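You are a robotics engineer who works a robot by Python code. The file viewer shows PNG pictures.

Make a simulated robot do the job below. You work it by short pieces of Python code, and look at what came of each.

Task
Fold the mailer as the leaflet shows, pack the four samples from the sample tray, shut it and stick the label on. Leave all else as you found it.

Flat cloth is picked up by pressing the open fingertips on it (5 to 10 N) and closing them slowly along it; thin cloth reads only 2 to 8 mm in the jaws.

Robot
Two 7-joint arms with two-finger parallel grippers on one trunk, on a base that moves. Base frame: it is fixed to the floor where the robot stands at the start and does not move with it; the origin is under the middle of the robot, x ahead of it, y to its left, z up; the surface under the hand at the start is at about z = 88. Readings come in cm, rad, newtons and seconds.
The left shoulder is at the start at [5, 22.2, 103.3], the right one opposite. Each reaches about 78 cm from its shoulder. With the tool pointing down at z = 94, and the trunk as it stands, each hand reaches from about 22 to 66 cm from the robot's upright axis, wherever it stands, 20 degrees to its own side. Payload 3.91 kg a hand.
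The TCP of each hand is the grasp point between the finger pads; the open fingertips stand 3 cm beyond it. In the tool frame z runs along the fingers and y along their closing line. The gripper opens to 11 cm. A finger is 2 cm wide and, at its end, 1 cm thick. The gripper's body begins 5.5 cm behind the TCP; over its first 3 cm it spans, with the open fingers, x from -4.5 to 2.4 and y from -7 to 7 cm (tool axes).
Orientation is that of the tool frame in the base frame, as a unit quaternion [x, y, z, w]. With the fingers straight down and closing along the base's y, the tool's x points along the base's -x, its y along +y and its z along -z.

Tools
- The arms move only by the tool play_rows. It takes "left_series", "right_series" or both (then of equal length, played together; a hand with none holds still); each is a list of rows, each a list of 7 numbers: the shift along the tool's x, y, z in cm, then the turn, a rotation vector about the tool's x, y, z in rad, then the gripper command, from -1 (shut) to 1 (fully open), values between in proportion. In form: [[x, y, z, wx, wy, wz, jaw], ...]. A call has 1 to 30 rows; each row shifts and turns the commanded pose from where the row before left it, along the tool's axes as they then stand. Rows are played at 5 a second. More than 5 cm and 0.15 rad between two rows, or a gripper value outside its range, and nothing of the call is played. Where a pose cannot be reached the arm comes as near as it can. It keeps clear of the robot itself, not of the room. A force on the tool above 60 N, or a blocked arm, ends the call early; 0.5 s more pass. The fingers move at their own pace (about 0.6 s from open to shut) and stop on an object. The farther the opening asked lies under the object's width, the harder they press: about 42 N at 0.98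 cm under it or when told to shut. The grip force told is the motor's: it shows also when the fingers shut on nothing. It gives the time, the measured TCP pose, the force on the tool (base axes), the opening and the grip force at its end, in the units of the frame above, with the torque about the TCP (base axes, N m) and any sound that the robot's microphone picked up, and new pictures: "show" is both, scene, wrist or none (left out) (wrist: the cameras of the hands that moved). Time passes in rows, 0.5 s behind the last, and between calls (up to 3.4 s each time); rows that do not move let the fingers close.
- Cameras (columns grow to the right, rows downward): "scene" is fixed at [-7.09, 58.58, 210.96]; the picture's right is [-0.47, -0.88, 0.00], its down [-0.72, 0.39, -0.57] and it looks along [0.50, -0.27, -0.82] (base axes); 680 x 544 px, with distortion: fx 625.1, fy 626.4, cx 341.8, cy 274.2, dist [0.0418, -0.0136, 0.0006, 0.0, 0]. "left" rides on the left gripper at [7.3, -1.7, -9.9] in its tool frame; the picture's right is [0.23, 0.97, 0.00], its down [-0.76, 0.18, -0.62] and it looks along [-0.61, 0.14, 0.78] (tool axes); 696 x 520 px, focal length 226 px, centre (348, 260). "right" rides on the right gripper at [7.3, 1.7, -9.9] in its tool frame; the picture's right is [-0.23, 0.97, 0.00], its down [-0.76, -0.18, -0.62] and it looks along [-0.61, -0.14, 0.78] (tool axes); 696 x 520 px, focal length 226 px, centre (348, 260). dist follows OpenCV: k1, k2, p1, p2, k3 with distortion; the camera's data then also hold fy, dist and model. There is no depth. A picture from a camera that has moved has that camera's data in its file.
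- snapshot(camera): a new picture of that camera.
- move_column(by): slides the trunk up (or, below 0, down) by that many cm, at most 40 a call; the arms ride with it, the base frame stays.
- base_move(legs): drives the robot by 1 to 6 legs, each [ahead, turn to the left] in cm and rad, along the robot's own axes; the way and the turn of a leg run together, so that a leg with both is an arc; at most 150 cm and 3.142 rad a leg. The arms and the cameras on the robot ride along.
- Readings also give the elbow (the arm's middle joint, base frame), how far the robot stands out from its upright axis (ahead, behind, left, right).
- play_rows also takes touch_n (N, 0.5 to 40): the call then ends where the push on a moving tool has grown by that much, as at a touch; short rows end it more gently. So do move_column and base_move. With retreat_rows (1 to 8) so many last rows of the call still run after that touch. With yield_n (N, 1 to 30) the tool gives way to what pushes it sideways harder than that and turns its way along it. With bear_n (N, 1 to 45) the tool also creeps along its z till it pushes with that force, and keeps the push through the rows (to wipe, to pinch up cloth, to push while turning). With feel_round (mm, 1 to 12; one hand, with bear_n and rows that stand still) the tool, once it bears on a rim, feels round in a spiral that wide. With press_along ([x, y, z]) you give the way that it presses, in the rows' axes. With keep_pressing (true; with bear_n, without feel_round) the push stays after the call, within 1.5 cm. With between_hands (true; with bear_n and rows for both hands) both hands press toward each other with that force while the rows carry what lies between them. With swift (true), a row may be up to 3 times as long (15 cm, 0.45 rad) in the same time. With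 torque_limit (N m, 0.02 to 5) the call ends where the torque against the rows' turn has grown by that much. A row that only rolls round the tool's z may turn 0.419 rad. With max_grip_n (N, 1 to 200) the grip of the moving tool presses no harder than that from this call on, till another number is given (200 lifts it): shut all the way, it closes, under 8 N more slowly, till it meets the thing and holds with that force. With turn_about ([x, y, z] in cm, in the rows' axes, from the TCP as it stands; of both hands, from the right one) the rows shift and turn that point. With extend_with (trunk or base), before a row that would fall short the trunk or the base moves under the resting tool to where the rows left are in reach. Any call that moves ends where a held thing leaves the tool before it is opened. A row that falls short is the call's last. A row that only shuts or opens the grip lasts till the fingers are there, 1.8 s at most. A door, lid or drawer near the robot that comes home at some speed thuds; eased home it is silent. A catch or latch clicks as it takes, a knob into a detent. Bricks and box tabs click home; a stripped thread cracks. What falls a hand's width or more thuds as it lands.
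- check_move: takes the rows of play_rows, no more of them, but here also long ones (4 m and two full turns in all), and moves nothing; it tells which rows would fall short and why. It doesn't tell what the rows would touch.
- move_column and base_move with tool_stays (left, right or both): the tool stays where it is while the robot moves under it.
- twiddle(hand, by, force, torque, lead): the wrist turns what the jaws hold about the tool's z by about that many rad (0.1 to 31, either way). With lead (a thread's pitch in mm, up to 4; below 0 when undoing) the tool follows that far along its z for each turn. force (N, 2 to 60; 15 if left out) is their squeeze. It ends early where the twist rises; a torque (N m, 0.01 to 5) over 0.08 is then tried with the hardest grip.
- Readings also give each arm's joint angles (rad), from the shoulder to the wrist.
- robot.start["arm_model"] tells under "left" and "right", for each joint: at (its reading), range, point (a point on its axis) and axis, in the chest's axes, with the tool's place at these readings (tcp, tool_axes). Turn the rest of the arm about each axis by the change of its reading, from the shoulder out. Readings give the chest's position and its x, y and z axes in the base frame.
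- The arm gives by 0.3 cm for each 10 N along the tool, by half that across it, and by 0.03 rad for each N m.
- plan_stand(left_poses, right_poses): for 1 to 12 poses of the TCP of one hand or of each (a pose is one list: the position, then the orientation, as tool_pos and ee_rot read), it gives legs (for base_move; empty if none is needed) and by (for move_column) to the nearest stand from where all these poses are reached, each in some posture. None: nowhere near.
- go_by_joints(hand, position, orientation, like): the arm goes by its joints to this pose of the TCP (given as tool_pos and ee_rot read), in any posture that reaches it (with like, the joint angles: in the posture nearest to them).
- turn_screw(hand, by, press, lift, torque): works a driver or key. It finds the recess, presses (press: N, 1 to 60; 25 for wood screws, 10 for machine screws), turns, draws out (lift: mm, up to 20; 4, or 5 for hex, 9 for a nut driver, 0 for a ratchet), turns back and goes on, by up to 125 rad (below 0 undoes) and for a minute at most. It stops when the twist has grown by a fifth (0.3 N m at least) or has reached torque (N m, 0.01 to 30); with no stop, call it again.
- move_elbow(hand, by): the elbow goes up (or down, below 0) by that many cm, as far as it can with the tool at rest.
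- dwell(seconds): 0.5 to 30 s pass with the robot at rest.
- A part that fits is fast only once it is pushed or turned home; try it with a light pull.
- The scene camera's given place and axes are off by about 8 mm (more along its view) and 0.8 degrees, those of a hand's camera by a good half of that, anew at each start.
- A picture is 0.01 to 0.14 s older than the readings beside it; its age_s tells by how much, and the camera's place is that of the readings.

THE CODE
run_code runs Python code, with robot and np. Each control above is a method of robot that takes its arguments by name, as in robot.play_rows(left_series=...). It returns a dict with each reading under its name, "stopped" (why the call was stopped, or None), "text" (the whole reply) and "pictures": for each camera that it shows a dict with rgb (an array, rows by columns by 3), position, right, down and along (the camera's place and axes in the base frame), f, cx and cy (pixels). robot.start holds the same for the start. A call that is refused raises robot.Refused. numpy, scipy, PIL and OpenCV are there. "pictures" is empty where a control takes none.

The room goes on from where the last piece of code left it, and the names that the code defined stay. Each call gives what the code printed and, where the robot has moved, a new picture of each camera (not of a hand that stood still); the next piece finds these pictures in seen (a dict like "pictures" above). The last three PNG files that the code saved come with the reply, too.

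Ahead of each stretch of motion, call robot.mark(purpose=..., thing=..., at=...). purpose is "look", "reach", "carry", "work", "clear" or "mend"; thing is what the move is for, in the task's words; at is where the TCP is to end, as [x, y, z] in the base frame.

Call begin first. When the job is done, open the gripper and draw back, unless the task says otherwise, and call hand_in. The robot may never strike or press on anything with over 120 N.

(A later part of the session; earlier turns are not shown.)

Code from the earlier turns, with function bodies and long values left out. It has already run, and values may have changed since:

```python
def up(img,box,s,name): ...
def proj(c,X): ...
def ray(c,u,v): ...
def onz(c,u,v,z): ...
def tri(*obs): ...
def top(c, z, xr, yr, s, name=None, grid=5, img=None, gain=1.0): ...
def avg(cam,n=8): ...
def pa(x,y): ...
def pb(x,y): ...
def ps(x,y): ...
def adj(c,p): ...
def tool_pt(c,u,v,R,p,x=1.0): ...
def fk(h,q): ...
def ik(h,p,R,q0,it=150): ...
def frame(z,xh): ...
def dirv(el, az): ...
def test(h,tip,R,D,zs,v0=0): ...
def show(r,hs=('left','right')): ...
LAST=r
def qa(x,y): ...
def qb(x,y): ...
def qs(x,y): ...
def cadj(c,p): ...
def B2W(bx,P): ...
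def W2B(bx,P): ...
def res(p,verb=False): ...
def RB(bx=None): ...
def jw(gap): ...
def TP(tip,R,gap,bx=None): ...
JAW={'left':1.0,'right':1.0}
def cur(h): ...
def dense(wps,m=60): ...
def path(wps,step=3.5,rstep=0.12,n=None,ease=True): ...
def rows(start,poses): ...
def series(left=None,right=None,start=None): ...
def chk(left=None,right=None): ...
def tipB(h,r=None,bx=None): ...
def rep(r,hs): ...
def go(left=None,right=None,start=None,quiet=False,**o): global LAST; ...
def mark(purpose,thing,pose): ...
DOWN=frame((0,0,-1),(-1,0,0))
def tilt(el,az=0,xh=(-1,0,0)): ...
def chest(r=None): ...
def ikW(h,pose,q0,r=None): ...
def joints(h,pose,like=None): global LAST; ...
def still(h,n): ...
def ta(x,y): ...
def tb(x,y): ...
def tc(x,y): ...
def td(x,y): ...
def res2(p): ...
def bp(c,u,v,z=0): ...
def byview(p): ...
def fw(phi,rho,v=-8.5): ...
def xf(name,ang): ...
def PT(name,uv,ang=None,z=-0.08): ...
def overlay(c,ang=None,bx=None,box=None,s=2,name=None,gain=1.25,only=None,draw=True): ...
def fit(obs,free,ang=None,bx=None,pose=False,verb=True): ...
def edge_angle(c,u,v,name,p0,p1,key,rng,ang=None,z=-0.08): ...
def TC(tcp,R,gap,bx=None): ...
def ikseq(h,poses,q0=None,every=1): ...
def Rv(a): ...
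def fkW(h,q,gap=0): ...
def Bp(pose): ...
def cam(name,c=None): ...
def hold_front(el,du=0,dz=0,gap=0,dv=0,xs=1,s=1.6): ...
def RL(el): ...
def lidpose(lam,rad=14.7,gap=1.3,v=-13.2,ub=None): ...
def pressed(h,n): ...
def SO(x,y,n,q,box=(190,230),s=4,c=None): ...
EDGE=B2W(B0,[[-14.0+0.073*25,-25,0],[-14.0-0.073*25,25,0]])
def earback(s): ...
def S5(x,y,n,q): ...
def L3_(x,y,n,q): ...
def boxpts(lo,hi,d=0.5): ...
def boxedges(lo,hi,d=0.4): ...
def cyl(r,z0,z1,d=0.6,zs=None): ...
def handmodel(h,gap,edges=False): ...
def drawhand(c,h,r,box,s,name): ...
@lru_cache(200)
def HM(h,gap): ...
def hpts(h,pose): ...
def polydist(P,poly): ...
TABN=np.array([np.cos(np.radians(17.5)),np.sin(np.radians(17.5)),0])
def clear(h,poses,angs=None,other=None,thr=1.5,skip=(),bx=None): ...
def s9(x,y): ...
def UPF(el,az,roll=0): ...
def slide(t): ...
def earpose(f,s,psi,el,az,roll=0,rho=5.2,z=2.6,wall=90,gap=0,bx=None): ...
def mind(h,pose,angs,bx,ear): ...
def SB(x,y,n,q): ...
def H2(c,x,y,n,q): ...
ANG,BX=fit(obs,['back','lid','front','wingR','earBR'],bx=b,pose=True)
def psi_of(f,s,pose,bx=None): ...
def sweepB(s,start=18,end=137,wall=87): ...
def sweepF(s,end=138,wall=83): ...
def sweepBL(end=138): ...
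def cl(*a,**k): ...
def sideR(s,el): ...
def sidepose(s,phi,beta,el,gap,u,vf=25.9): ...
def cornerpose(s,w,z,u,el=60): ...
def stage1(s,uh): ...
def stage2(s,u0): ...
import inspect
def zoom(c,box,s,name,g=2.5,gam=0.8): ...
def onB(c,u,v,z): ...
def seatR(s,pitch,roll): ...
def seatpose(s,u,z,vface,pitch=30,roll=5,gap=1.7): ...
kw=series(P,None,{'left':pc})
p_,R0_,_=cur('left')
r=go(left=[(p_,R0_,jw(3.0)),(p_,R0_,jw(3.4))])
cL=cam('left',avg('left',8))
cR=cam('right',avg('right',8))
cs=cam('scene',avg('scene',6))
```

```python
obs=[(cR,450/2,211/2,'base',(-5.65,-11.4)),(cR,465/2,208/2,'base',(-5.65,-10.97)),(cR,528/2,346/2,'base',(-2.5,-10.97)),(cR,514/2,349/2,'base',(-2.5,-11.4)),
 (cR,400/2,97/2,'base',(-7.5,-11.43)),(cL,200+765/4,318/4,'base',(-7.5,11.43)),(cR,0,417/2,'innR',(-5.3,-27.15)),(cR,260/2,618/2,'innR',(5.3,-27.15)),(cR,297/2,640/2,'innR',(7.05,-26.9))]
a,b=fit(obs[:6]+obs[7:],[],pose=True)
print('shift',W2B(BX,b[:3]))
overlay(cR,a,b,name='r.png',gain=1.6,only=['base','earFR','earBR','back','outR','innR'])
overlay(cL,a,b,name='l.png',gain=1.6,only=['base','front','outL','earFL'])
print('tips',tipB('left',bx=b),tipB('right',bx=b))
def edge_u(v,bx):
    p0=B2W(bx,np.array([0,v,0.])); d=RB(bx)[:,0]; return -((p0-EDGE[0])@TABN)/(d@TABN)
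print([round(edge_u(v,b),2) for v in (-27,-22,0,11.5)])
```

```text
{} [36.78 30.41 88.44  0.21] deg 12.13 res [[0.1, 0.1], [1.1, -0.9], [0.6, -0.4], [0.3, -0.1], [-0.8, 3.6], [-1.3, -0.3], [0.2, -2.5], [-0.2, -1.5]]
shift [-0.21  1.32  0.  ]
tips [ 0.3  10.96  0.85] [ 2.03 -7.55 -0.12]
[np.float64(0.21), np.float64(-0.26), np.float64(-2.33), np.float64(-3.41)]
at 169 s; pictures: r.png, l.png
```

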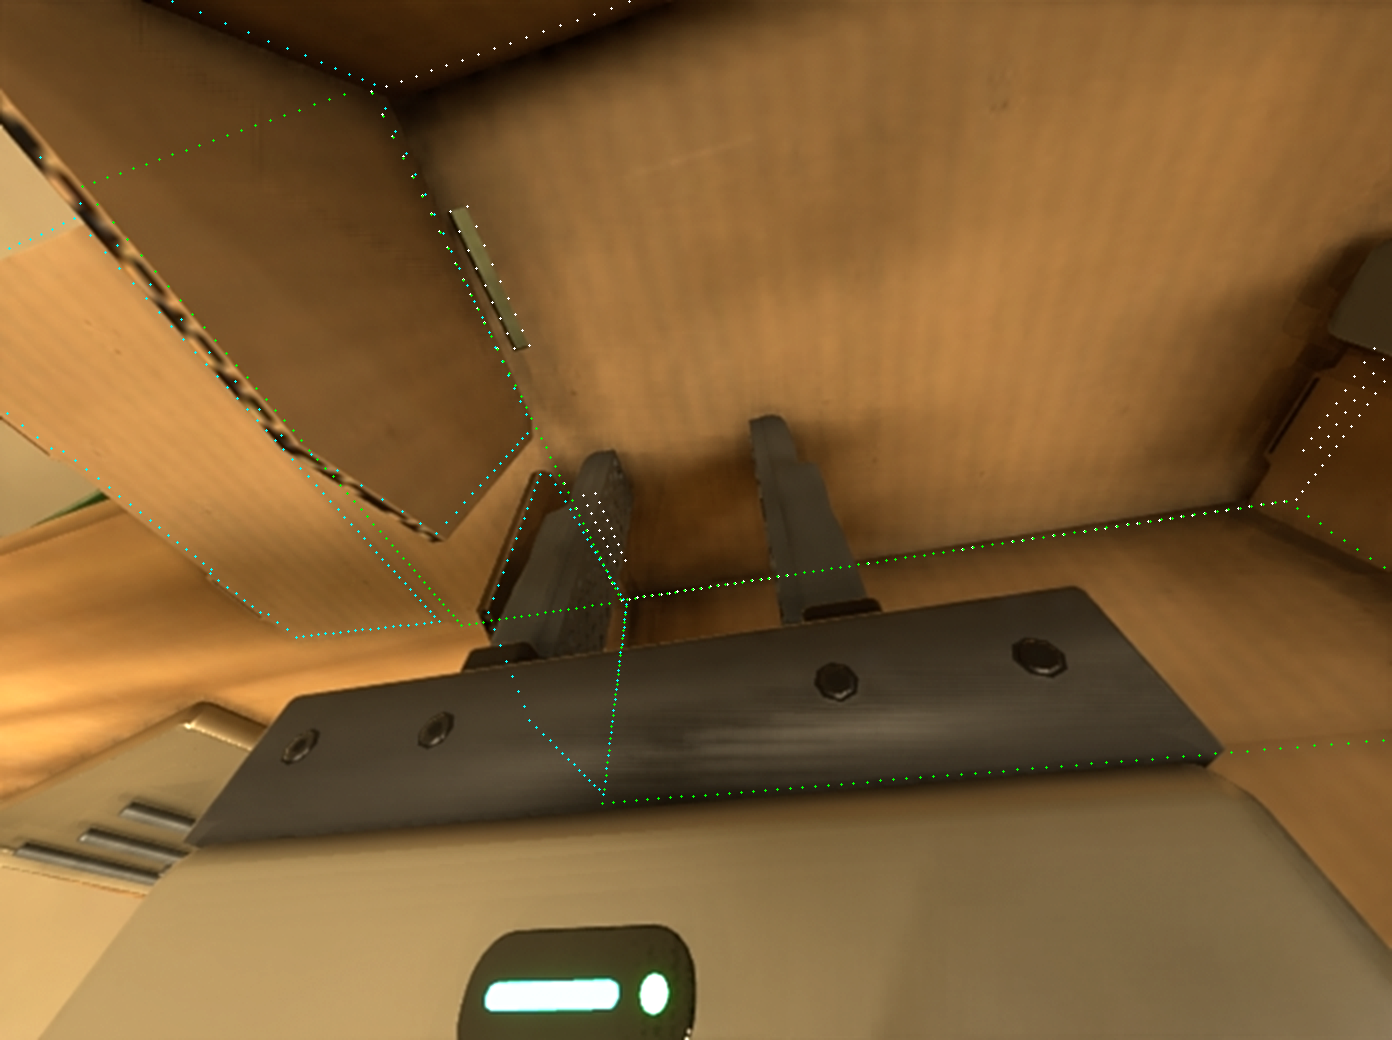

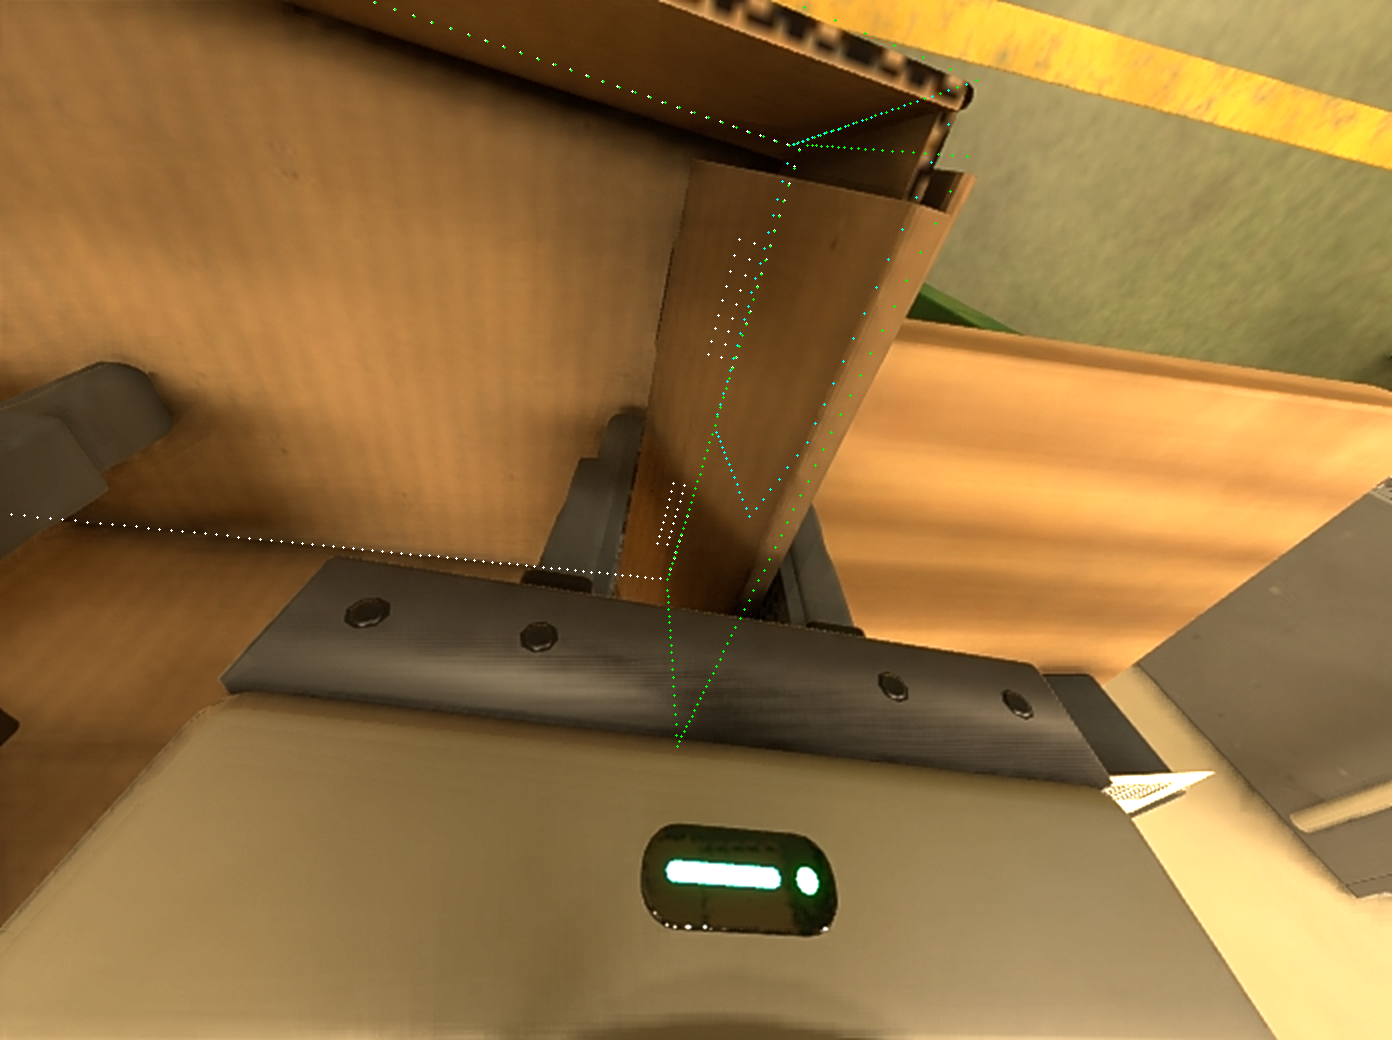

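```python
BX=b.copy()
mark('mend',"mailer's floor",cur('right'))
r=go(right=still('right',2),bear_n=16,keep_pressing=True)
if not r['stopped']:
    W=[cur('left'),seatpose(1,0.8,1.5,10.6,pitch=10,roll=5.5,gap=2.2),seatpose(1,1.7,2.0,11.1,pitch=22,roll=5,gap=1.8),seatpose(1,2.6,2.3,11.25,pitch=34,roll=5)]
    P=path(W,step=1.0,rstep=0.1)
    o=cl('left',P,thr=1.5); print({k:v for k,v in o.items() if k[0] in('camera','rod','wrist','joint') or k[1] in('hand','front','back')})
    r=chk(left=P)
    if 'every row' in r['text']:
        mark('mend',"mailer's left wall",P[-1])
        r=go(left=P,touch_n=12); rep(r,['right'])
        cL=cam('left',avg('left',6)); cR=cam('right',avg('right',6))
        zoom(cR,(612,160,696,270),10,'r.png',3.2)
        zoom(cL,(200,0,560,340),4,'l.png',1.8)
```

```text
t 170.5 stopped: None
  right tipB [ 2.04 -7.54 -0.14] z [ 0.01  0.   -1.  ] x [-1.   -0.02 -0.01] F_B [-2.33 -2.77 16.5 ] gap 3.98 g 0.0 q [ 1.39  0.54 -1.68  1.91 -1.8   1.43 -1.77]
  extra {'left_mean force': [-0.39, 1.39, 0.95], 'right_mean force': [-1.02, -3.2, 14.92], 'right_still pressing with': 16, "right joints allow a turn about the tool's z of": [5.061, -1.222], 'stops so far': '2, the hardest at 104 N'}
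{}
8 rows: every row is in reach
t 172.5 stopped: None
  left tipB [ 2.31 12.02  2.38] z [ 0.56  0.08 -0.83] x [-0.83  0.   -0.56] F_B [-1.46 -3.47 -2.8 ] gap 1.82 g 2.1 q [ 1.51  0.56 -2.    2.32  0.66 -1.54  1.94]
  extra {'right_still pressing with': 16, "left joints allow a turn about the tool's z of": [5.411, -2.443], 'stops so far': '2, the hardest at 104 N'}
t 172.5 stopped: None
  right tipB [ 2.1  -7.42 -0.11] z [ 0.01  0.   -1.  ] x [-1.   -0.01 -0.01] F_B [ 0.34 -0.79 16.5 ] gap 4.03 g 0.1 q [ 1.37  0.54 -1.69  1.9  -1.81  1.42 -1.77]
  extra {'right_still pressing with': 16, "left joints allow a turn about the tool's z of": [5.411, -2.443], 'stops so far': '2, the hardest at 104 N'}
at 172 s; pictures: scene, left, r.png, l.png
```

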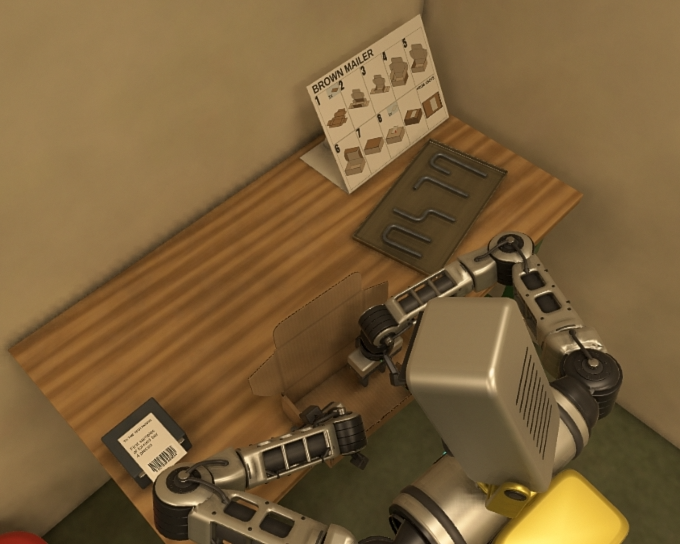

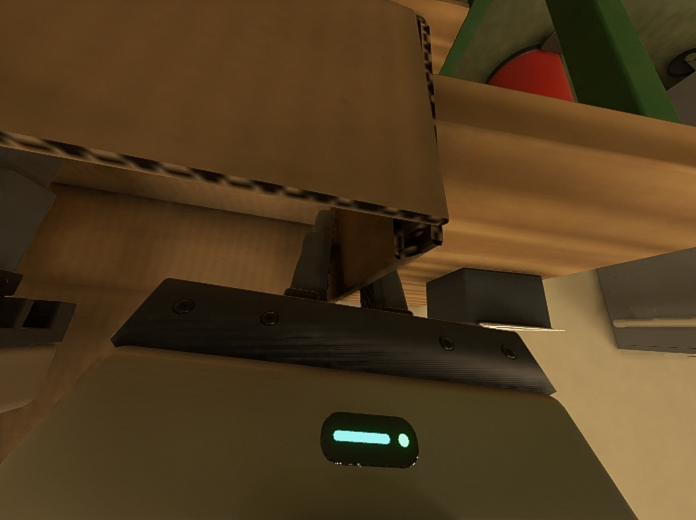

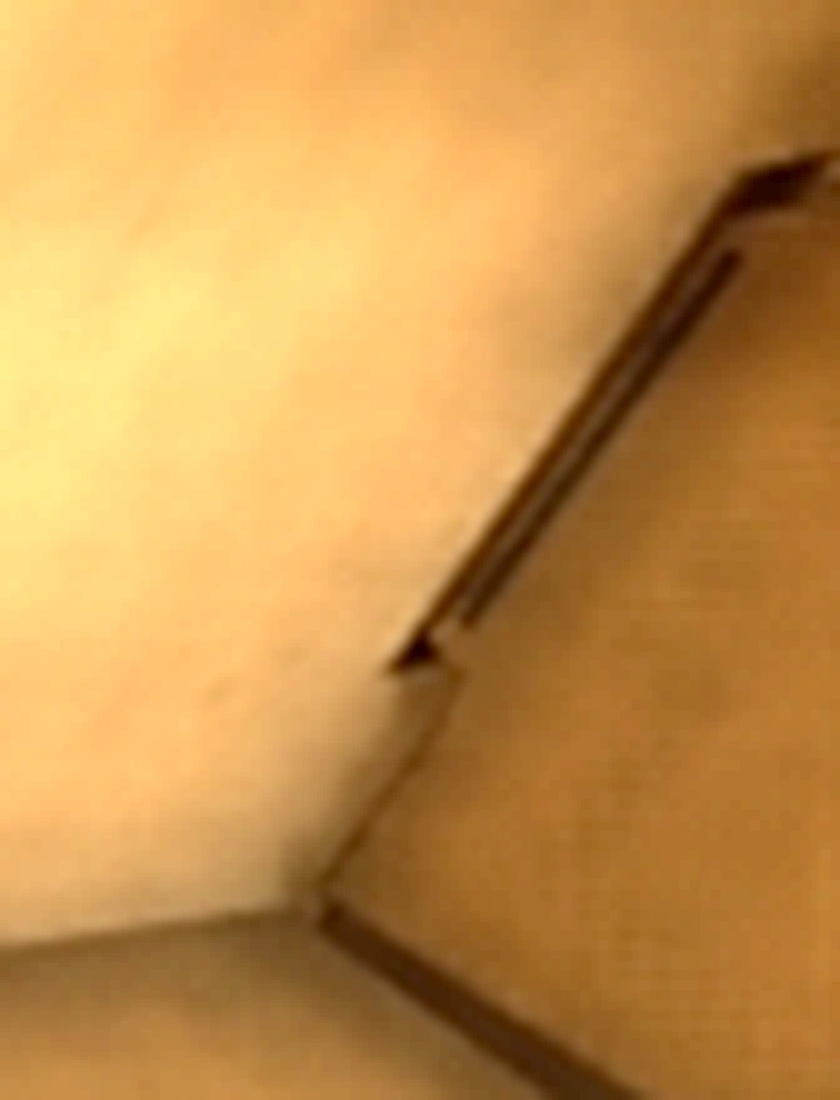

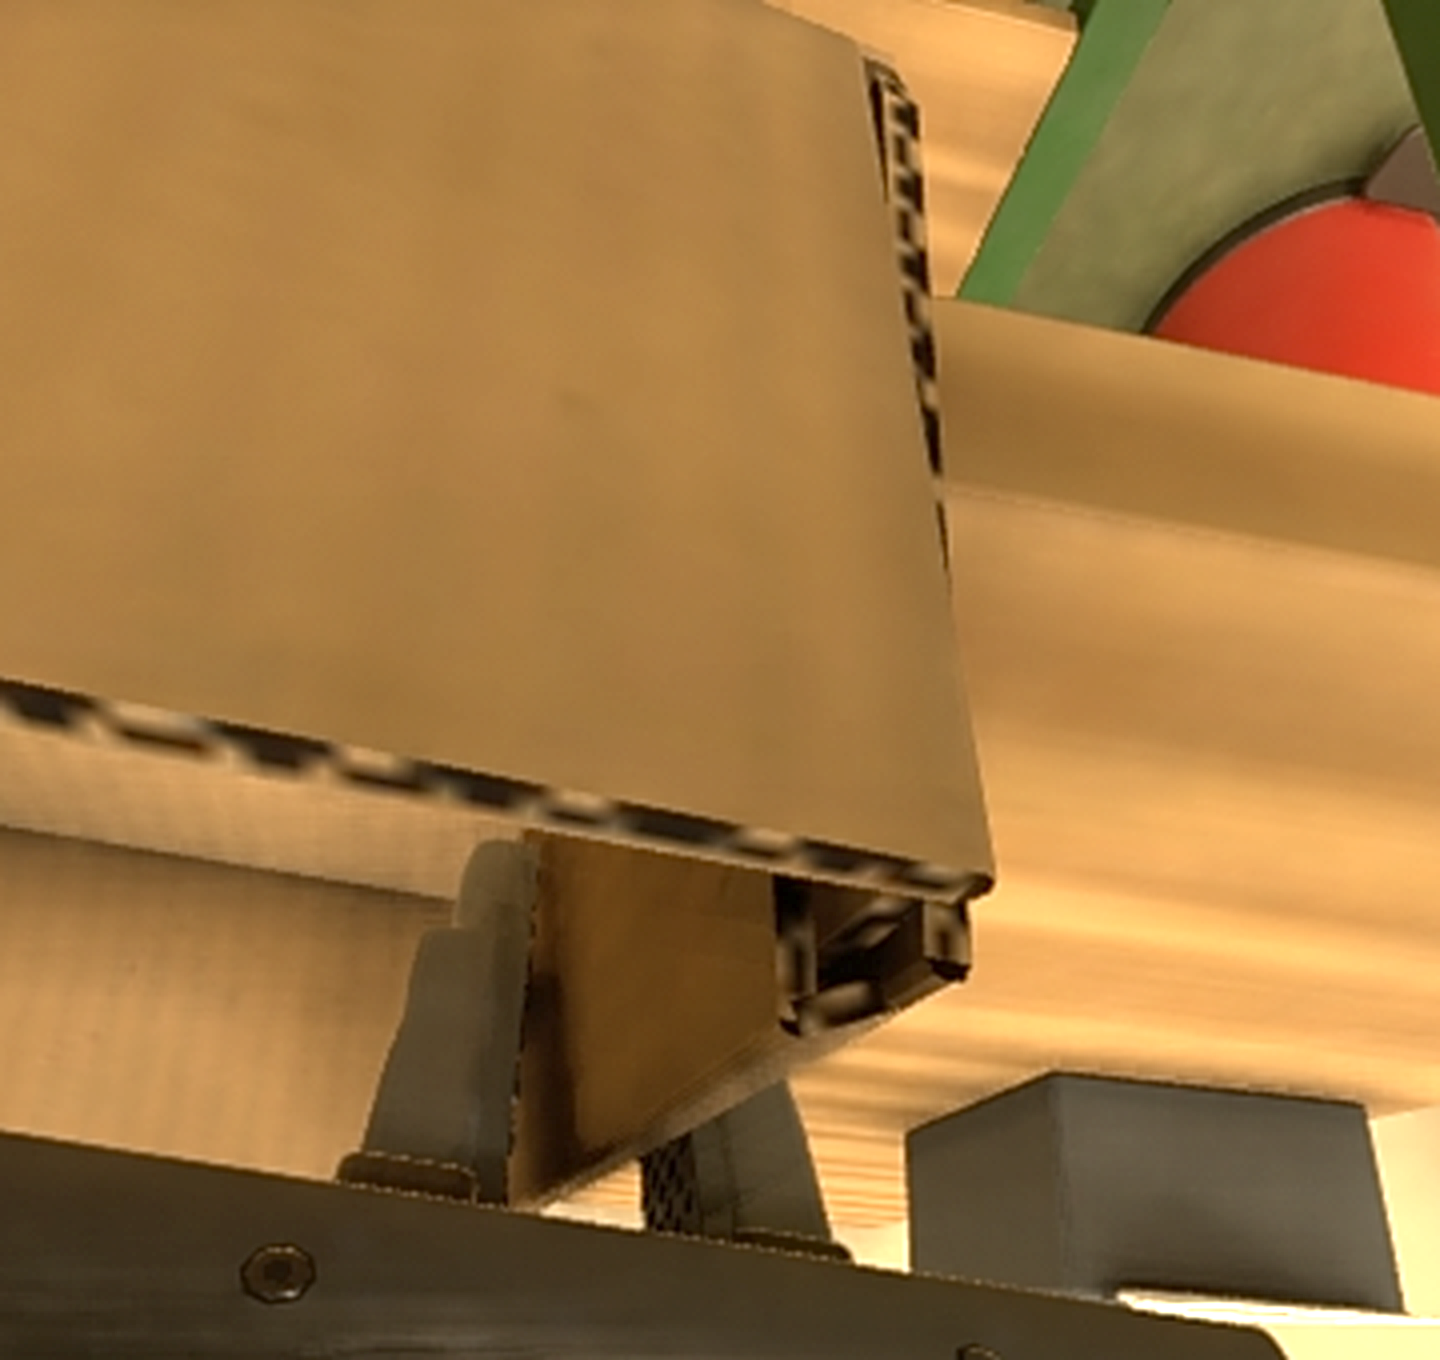

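```python
pc=P[-1]
P=[seatpose(1,2.6,z,11.25,pitch=34) for z in (1.9,1.55,1.2,0.85,0.5,0.15,-0.2,-0.5)]
mark('mend',"mailer's left wall",P[-1])
r=go(left=P,start={'left':pc},touch_n=38); rep(r,['right'])
cL=cam('left',avg('left',6)); cR=cam('right',avg('right',6))
zoom(cR,(612,160,696,270),10,'r.png',3.2)
zoom(cL,(200,0,560,340),4,'l.png',1.8)
```

```text
t 174.9 stopped: stopped in row 8 (left hand): the force on the tool changed by as much as was asked; the commanded pose now lies on the row's line, as far along as the tool got
  left tipB [ 2.55 12.06  1.21] z [ 0.54  0.08 -0.84] x [-0.84 -0.   -0.54] F_B [ 2.47 -1.35  6.4 ] gap 1.79 g 1.1 q [ 1.48  0.57 -1.99  2.29  0.66 -1.52  1.92]
  extra {'right_still pressing with': 16, "left joints allow a turn about the tool's z of": [5.411, -2.443], 'heard': 'click, click', 'stops so far': '2, the hardest at 104 N', 'stopped in row 8 (left hand)': "the force on the tool changed by as much as was asked; the commanded pose now lies on the row's line, as far along as the tool got"}
t 174.9 stopped: stopped in row 8 (left hand): the force on the tool changed by as much as was asked; the commanded pose now lies on the row's line, as far along as the tool got
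  right tipB [ 2.11 -7.41 -0.11] z [ 0.01  0.   -1.  ] x [-1.   -0.01 -0.01] F_B [-0.31  0.48 16.2 ] gap 4.03 g 0.2 q [ 1.38  0.54 -1.69  1.9  -1.81  1.42 -1.77]
  extra {'right_still pressing with': 16, "left joints allow a turn about the tool's z of": [5.411, -2.443], 'heard': 'click, click', 'stops so far': '2, the hardest at 104 N', 'stopped in row 8 (left hand)': "the force on the tool changed by as much as was asked; the commanded pose now lies on the row's line, as far along as the tool got"}
at 175 s; pictures: scene, left, r.png, l.png
```

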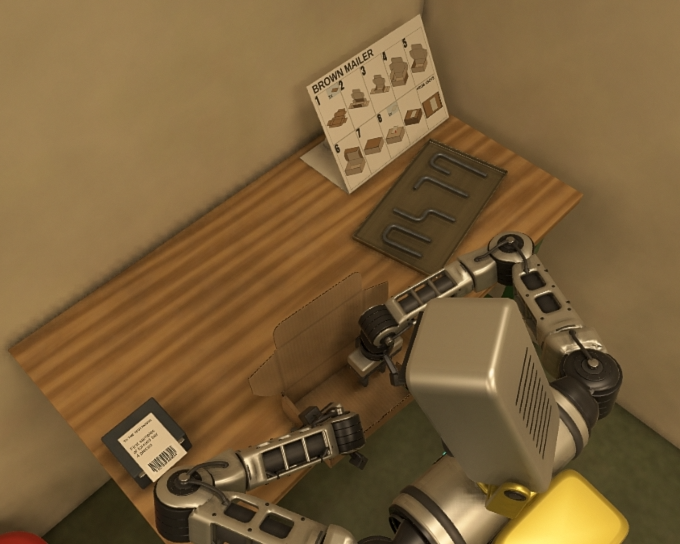

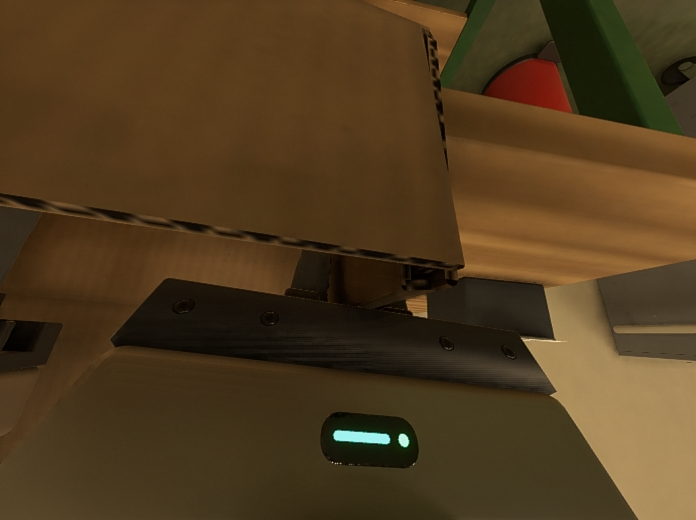

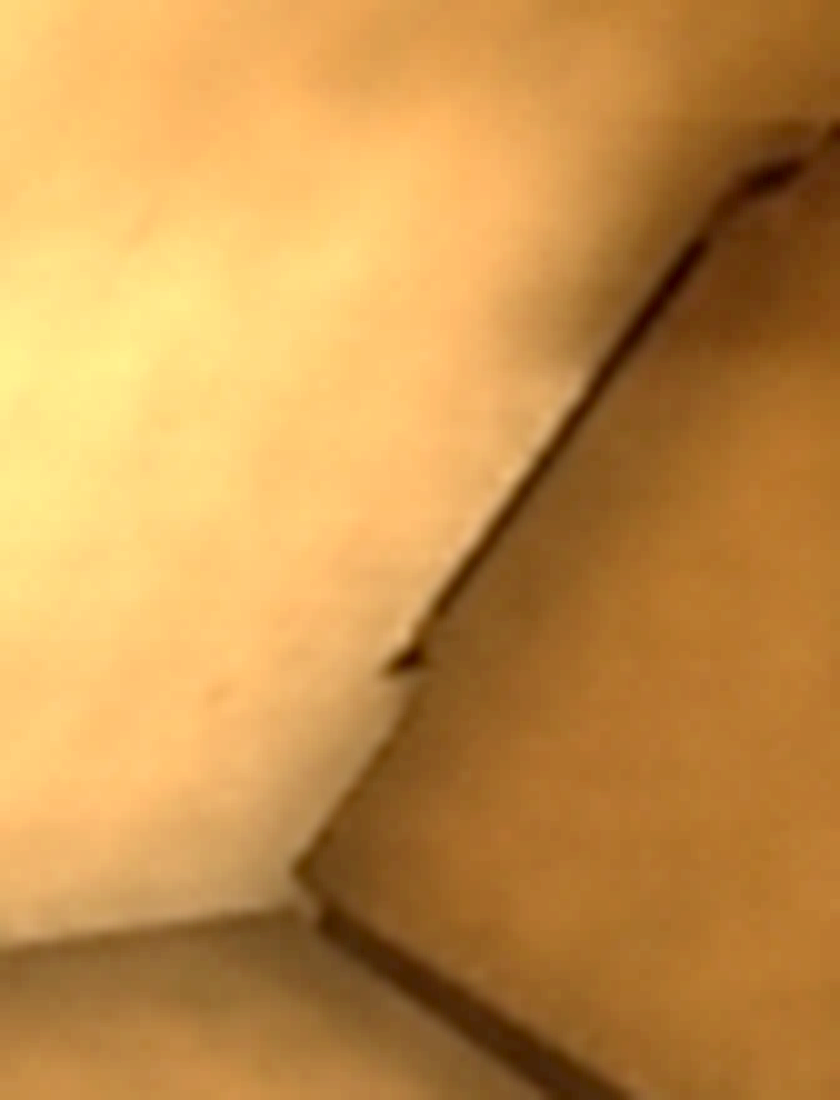

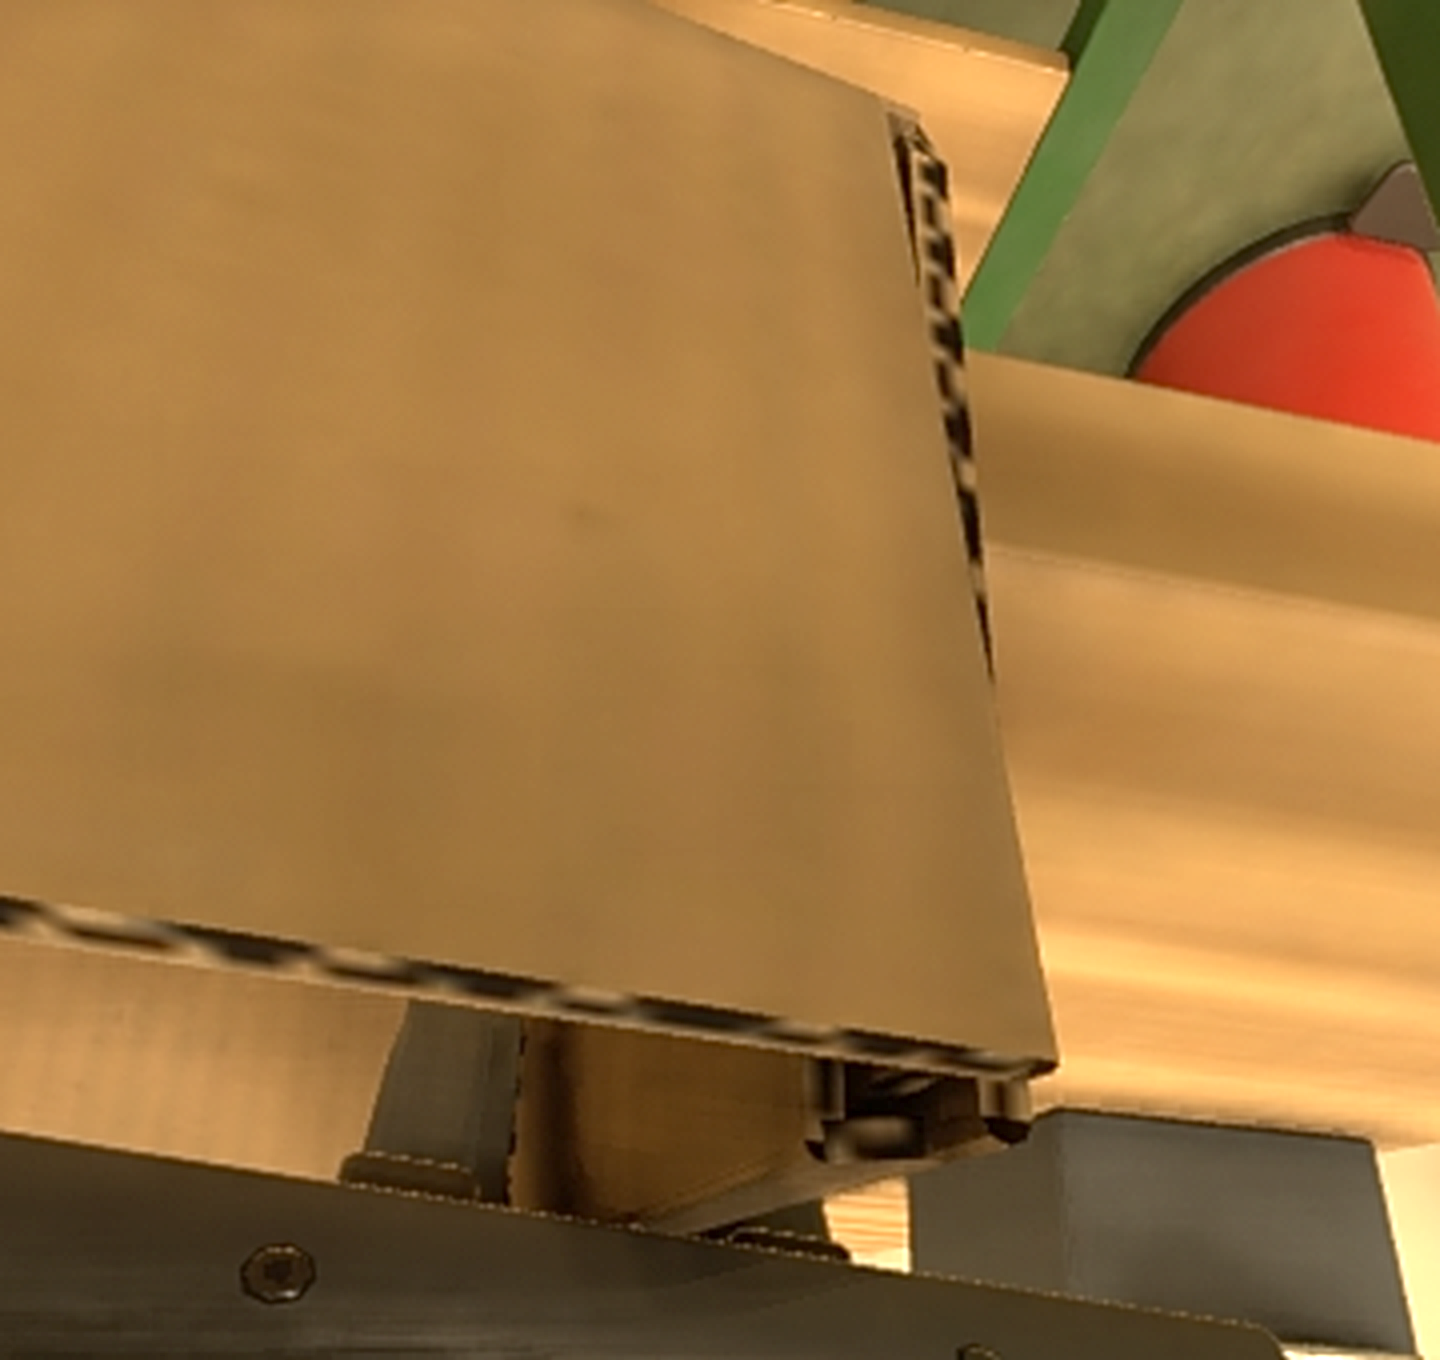

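```python
ANG.update(stripL=80,innL=100)
uh=-2.6
Wk,S1=stage1(-1,uh)
HL=lambda z: TP((2.6,9.0,z),sideR(1,92),7.5)
WL=[cur('left'),TP((2.55,12.0,2.0),seatR(1,30,4.5),3.6),TP((2.6,10.6,2.1),seatR(1,16,3),6.8),HL(1.6),HL(0.6)]
tr=tipB('right')
WR=[pressed('right',16),TP((tr[0]-0.2,tr[1],3.5),DOWN,3.5),TP((0.5,-8.2,9.0),DOWN,2.5),TP((-1.2,-14,11),sideR(-1,80),1),TP((uh,-25,8),sideR(-1,64),0),Wk[0]]
PR=path(WR,step=3.6,rstep=0.12); PL=path(WL,step=1.0,rstep=0.1,n=len(PR))
print(len(PR))
clear('right',PR,other=PL); clear('left',PL,other=PR)
chk(left=PL,right=PR)
PH=path([Wk[0]]+Wk[1:],step=0.9); clear('right',PH,other=[PL[-1]])
clear('right',[p for p,a in S1],[a for p,a in S1],other=[PL[-1]])
S2=stage2(-1,uh*0.15)
clear('right',[p for p,a in S2],[a for p,a in S2],other=[PL[-1]])
sp=[seatpose(-1,2.6,z,11.25,pitch=34) for z in (2.3,1.2)]
clear('right',sp,dict(outR=90,stripR=80,innR=100),other=[PL[-1]])
ikseq('right',PR+PH+path([PH[-1]]+[p for p,a in S1]+[p for p,a in S2]+sp,step=2,rstep=0.1),np.array(LAST['right_joint angles']),6)
```

```text
13
right clearance (cm,row): {'finger-base': (0.3, 0), 'finger-table': (0.6, 0), 'knuckle-earBR': (0.6, 0), 'finger-earBR': (0.8, 0), 'finger-outR': (1.4, 0)}
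left clearance (cm,row): {'finger-innL': (-0.1, 0), 'body-outL': (-0.1, 0), 'body-stripL': (-0.1, 0), 'body-innL': (0.0, 0), 'body-earFL': (0.1, 0), 'finger-stripL': (0.4, 0), 'finger-base': (0.4, 12), 'finger-earBL': (0.5, 0), 'finger-outL': (0.5, 0), 'finger-table': (0.7, 12), 'finger-earFL': (0.8, 0), 'knuckle-stripL': (0.9, 0), 'knuckle-innL': (0.9, 0), 'knuckle-outL': (1.0, 0), 'knuckle-earFL': (1.3, 0), 'body-lid': (1.3, 12), 'knuckle-earBL': (1.3, 12), 'body-wingL': (1.4, 12), 'camera-front': (1.5, 0)}
13 rows: every row is in reach
right clearance (cm,row): {'finger-innR': (0.1, 8)}
right clearance (cm,row): {'finger-innR': (-0.1, 0)}
right clearance (cm,row): {'finger-innR': (-0.1, 7), 'finger-outR': (-0.0, 8), 'finger-stripR': (0.1, 8), 'finger-earBR': (0.1, 8), 'finger-earFR': (0.4, 8), 'knuckle-outR': (1.1, 8), 'knuckle-stripR': (1.1, 8), 'knuckle-innR': (1.1, 8), 'finger-base': (1.3, 8)}
right clearance (cm,row): {'finger-innR': (-0.1, 1), 'body-outR': (-0.1, 1), 'body-stripR': (-0.1, 1), 'body-earFR': (-0.0, 1), 'finger-stripR': (0.1, 0), 'body-innR': (0.1, 1), 'finger-earBR': (0.2, 1), 'finger-outR': (0.2, 1), 'finger-earFR': (0.4, 0), 'finger-base': (0.5, 1), 'knuckle-outR': (0.7, 1), 'knuckle-stripR': (0.7, 1), 'knuckle-innR': (0.7, 1), 'finger-table': (0.8, 1), 'knuckle-earFR': (1.1, 1), 'camera-front': (1.4, 1)}
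0 [ 1.46  0.52 -1.77  1.9  -1.75  1.36 -1.76] err 0.0 0.00 mg 0.62 elbowB [ -5. -35.  29.] wristB [ 2. -7. 22.] d 37.4
6 [ 1.5   1.11 -1.49  2.22 -1.47  1.39 -2.05] err 0.0 0.00 mg 0.29 elbowB [-17. -47.  31.] wristB [ -2. -22.  32.] d 29.7
12 [ 0.03  1.32 -0.25  1.94 -1.38  1.27 -2.83] err 0.0 0.00 mg 0.17 elbowB [-30. -50.  24.] wristB [ -3. -40.  21.] d 36.4
18 [ 0.09  1.27 -0.41  1.89 -1.45  1.19 -2.87] err 0.0 0.00 mg 0.14 elbowB [-29. -50.  23.] wristB [ -3. -40.  16.] d 37.5
24 [ 0.23  1.33 -0.48  1.99 -1.4   1.22 -2.74] err 0.0 0.00 mg 0.26 elbowB [-28. -50.  25.] wristB [ -2. -38.  21.] d 35.2
30 [ 0.83  1.3  -0.82  2.12 -1.29  1.31 -2.45] err 0.0 0.00 mg 0.39 elbowB [-24. -50.  27.] wristB [ -1. -32.  30.] d 32.1
36 [ 1.41  0.96 -1.38  2.15 -1.43  1.25 -1.99] err 0.0 0.00 mg 0.36 elbowB [-13. -45.  30.] wristB [ -0. -19.  32.] d 31.3
42 [ 1.61  0.62 -1.77  2.05 -1.62  1.4  -1.72] err 0.0 0.00 mg 0.47 elbowB [ -6. -37.  33.] wristB [-0. -9. 28.] d 33.9
48 [ 1.48  0.69 -1.84  2.22 -2.17  1.41 -1.5 ] err 0.0 0.00 mg 0.29 elbowB [ -7. -39.  29.] wristB [ -5. -11.  23.] d 29.5
52 [ 1.48  0.61 -2.02  2.3  -2.53  1.5  -1.24] err 0.0 0.00 mg 0.21 elbowB [ -6. -37.  29.] wristB [-10. -10.  19.] d 27.5
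at 175 s; pictures: scene
```

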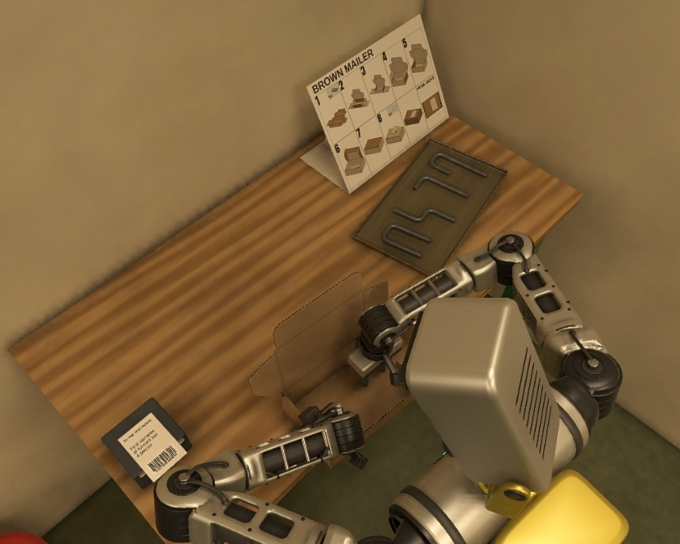

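```python
mark('reach',"mailer's right side flap",PR[-1])
r=go(left=PL,right=PR,start={'right':pressed('right',16)})
if not r['stopped']:
    mark('work',"mailer's floor",HL(0))
    r=go(left=still('left',2),bear_n=28,keep_pressing=True)
cL=cam('left',avg('left',4)); cR=cam('right',avg('right',4))
overlay(cR,name='r.png',gain=1.4,only=['base','outR','innR','front'])
overlay(cL,name='l.png',gain=1.5,only=['base','front','outL','innL','earFR'])
```

```text
t 178.7 stopped: None
  left tipB [2.57 9.2  0.19] z [ 0.02  0.05 -1.  ] x [-1.   -0.   -0.02] F_B [-0.24  0.77 -1.1 ] gap 7.47 g 0.1 q [ 1.46  0.5  -1.79  1.89  1.37 -1.39  1.43]
  right tipB [ -2.57 -29.34   1.6 ] z [-0.    0.5  -0.87] x [-1. -0.  0.] F_B [ 0.59  0.38 -0.1 ] gap 0.0 g 32.6 q [ 1.13  1.5  -1.51  1.94 -1.2   1.04 -2.91]
  extra {"left joints allow a turn about the tool's z of": [4.363, -1.571], "right joints allow a turn about the tool's z of": [5.934, 0.0], 'stops so far': '2, the hardest at 104 N'}
t 179.5 stopped: None
  left tipB [2.58 9.17 0.  ] z [ 0.02  0.03 -1.  ] x [-1.   -0.   -0.02] F_B [-2.43  4.41 19.3 ] gap 7.42 g 0.0 q [ 1.45  0.51 -1.79  1.89  1.36 -1.37  1.42]
  extra {'left_mean force': [-1.62, 2.24, 11.77], 'left_still pressing with': 28, 'right_mean force': [0.17, -0.03, 0.52], "left joints allow a turn about the tool's z of": [4.363, -1.571], 'stops so far': '2, the hardest at 104 N'}
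at 180 s; pictures: scene, right, left, r.png, l.png
```

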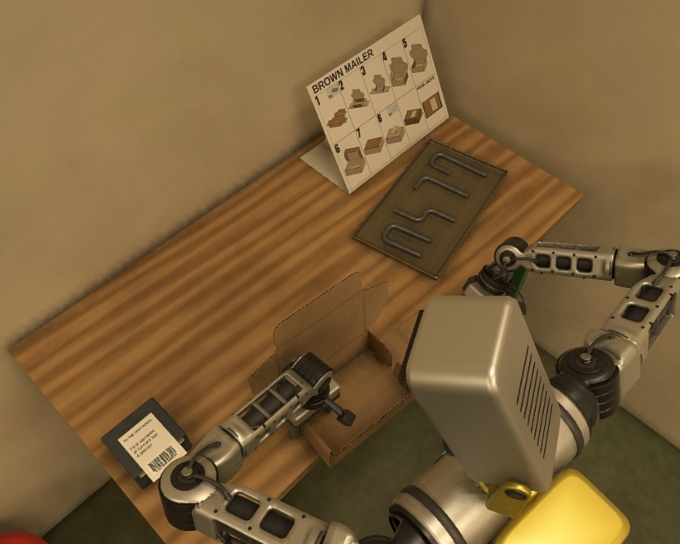

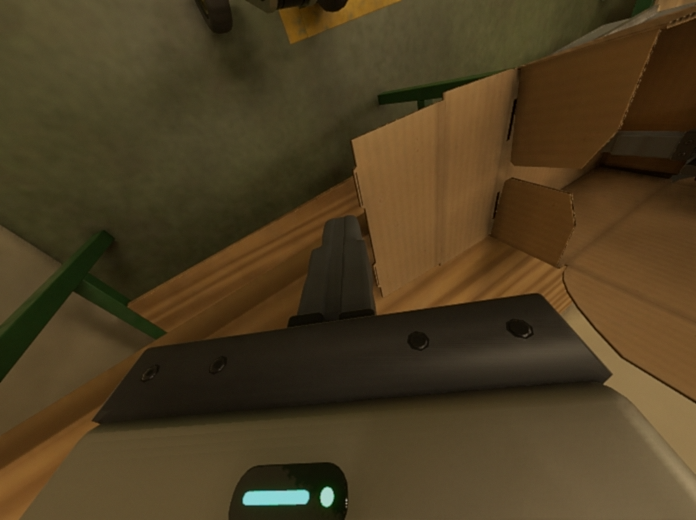

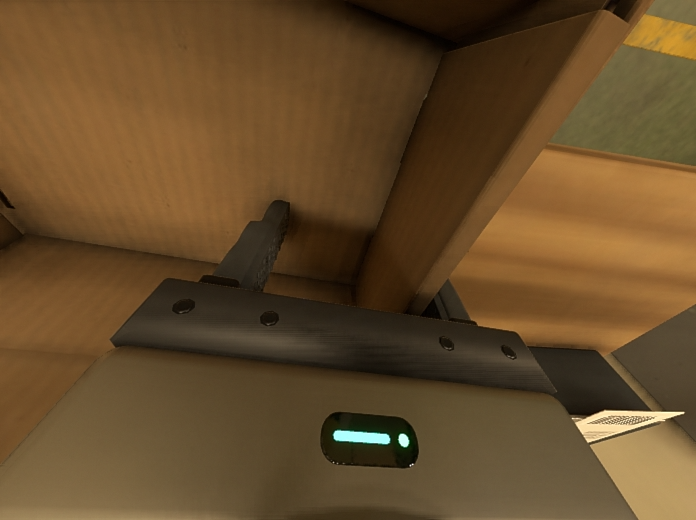

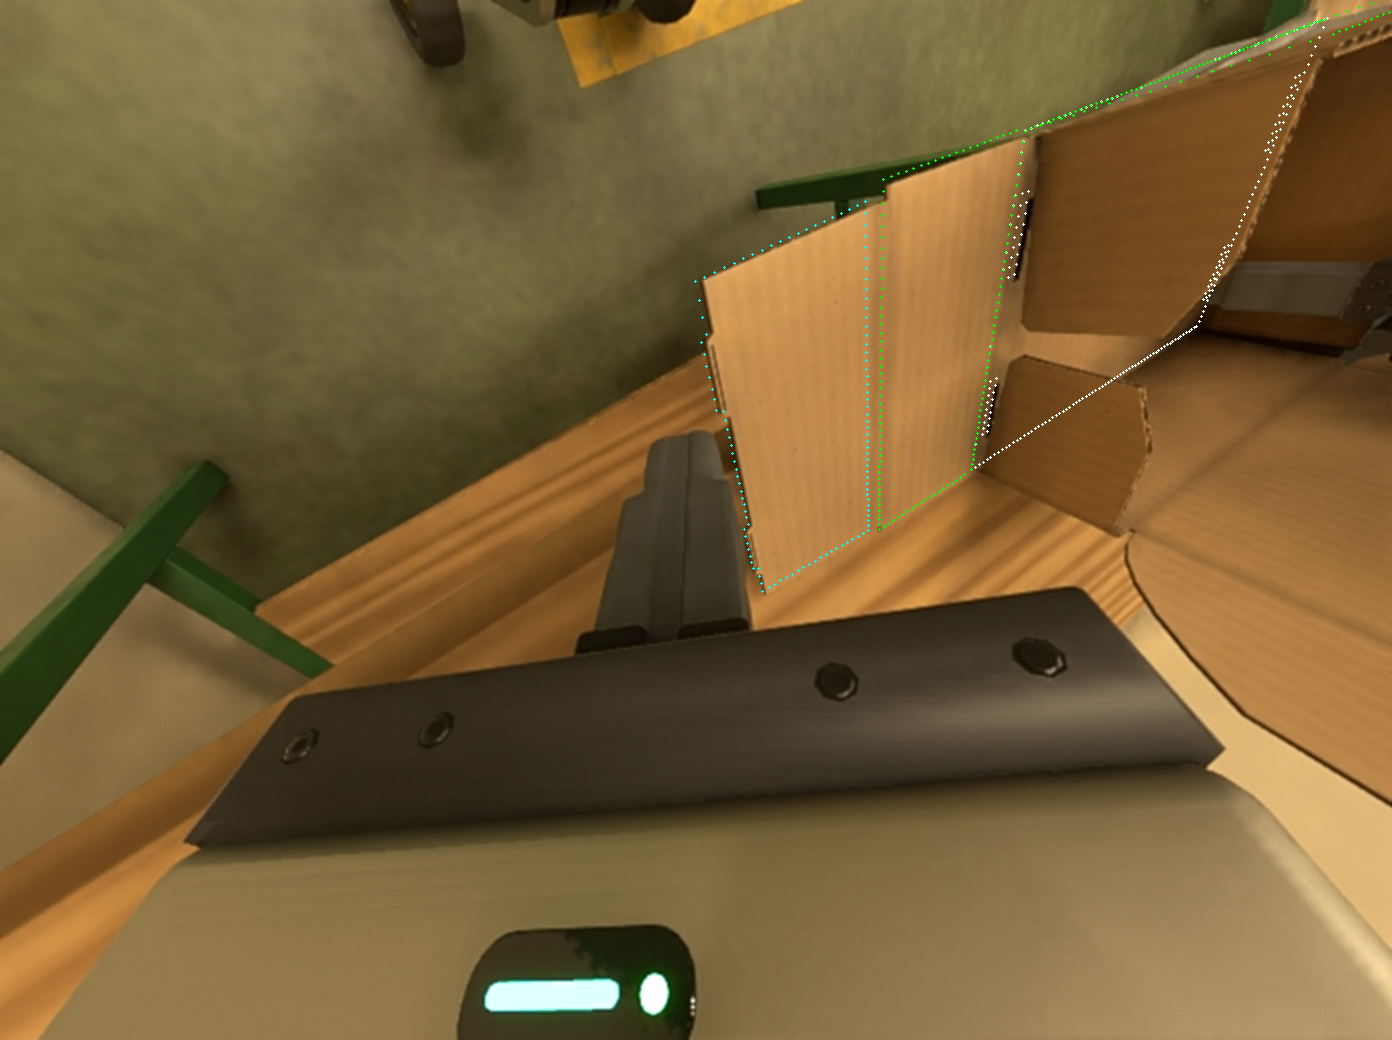

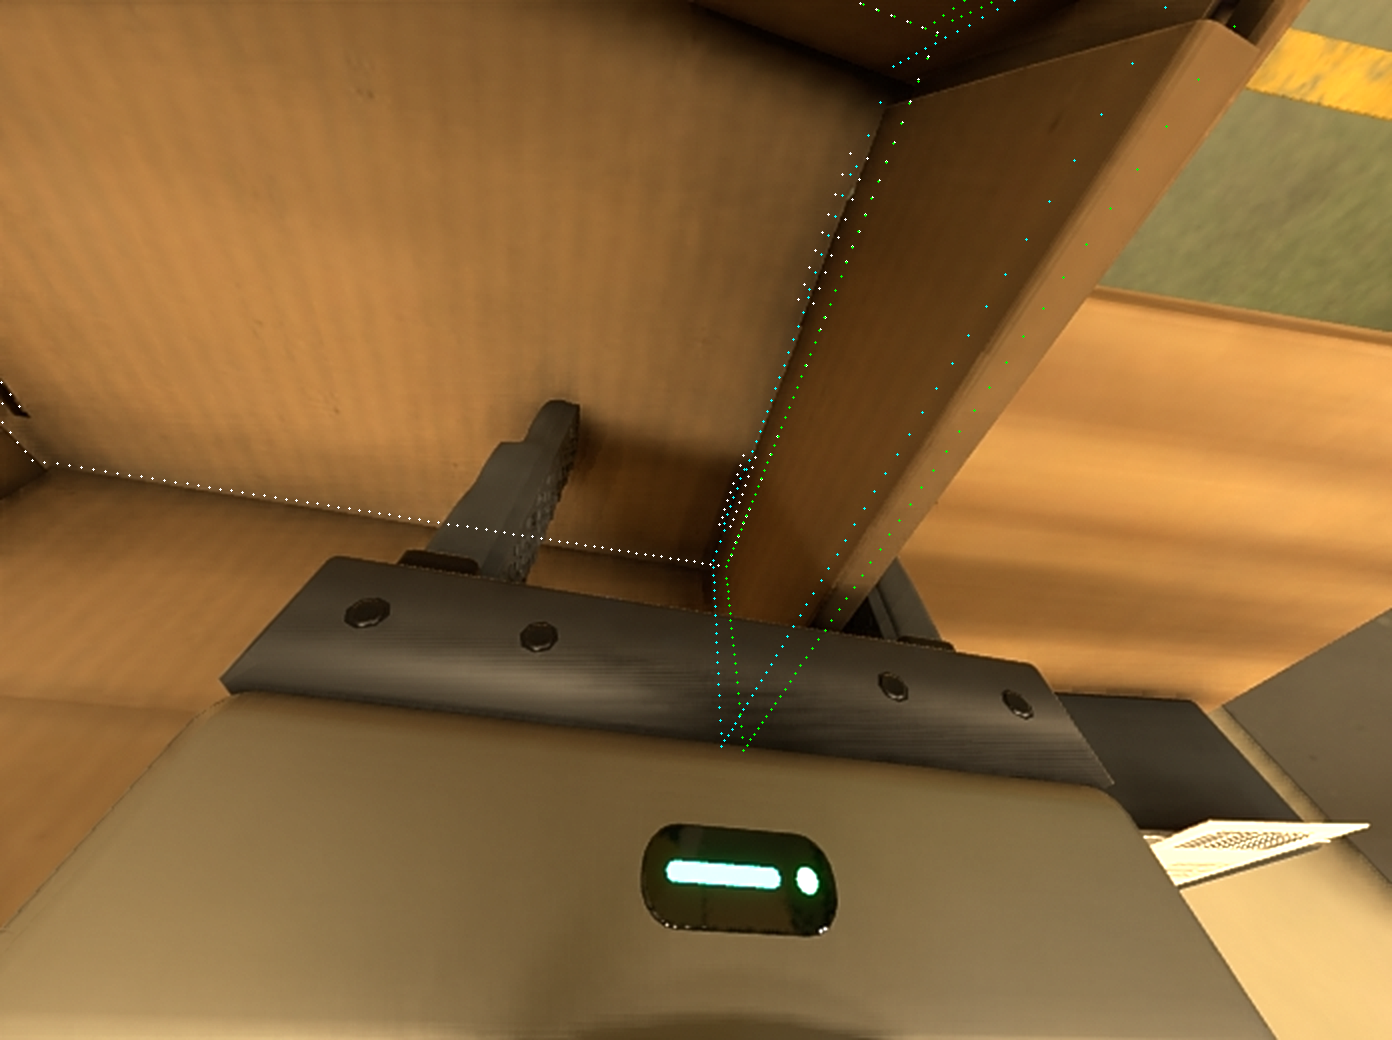

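```python
BX[:2]+=(RB()@np.array([0.1,0.15,0]))[:2]
Wk,S1=stage1(-1,uh)
P=path([cur('right')]+Wk[1:],step=0.9,ease=False)+path([Wk[-1]]+[p for p,a in S1],step=1.8,rstep=0.1,ease=False)
print(len(P)); r=chk(right=P)
if 'every row' in r['text']:
    mark('work',"mailer's right side wall",P[-1])
    r=go(right=P,touch_n=12); rep(r,['left'])
    cL=cam('left',avg('left',4)); cR=cam('right',avg('right',4))
    overlay(cR,S1[-1][1],name='r.png',gain=1.4,only=['base','outR','innR','front','stripR'])
```

```text
21
21 rows: every row is in reach
t 192.7 stopped: None
  right tipB [ -0.26 -13.22  13.51] z [-0.    0.56 -0.83] x [-1. -0.  0.] F_B [-0.68 -0.77  1.  ] gap 0.0 g 32.9 q [ 1.41  1.16 -1.41  2.15 -1.26  1.14 -2.24]
  extra {'left_still pressing with': 28, "right joints allow a turn about the tool's z of": [5.236, -0.698], 'stops so far': '2, the hardest at 104 N'}
t 192.7 stopped: None
  left tipB [ 2.58  8.97 -0.1 ] z [ 0.02  0.01 -1.  ] x [-1.    0.   -0.02] F_B [-3.71  5.6  27.5 ] gap 7.42 g 0.0 q [ 1.45  0.52 -1.78  1.89  1.36 -1.36  1.41]
  extra {'left_still pressing with': 28, "right joints allow a turn about the tool's z of": [5.236, -0.698], 'stops so far': '2, the hardest at 104 N'}
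at 193 s; pictures: scene, right, r.png
```

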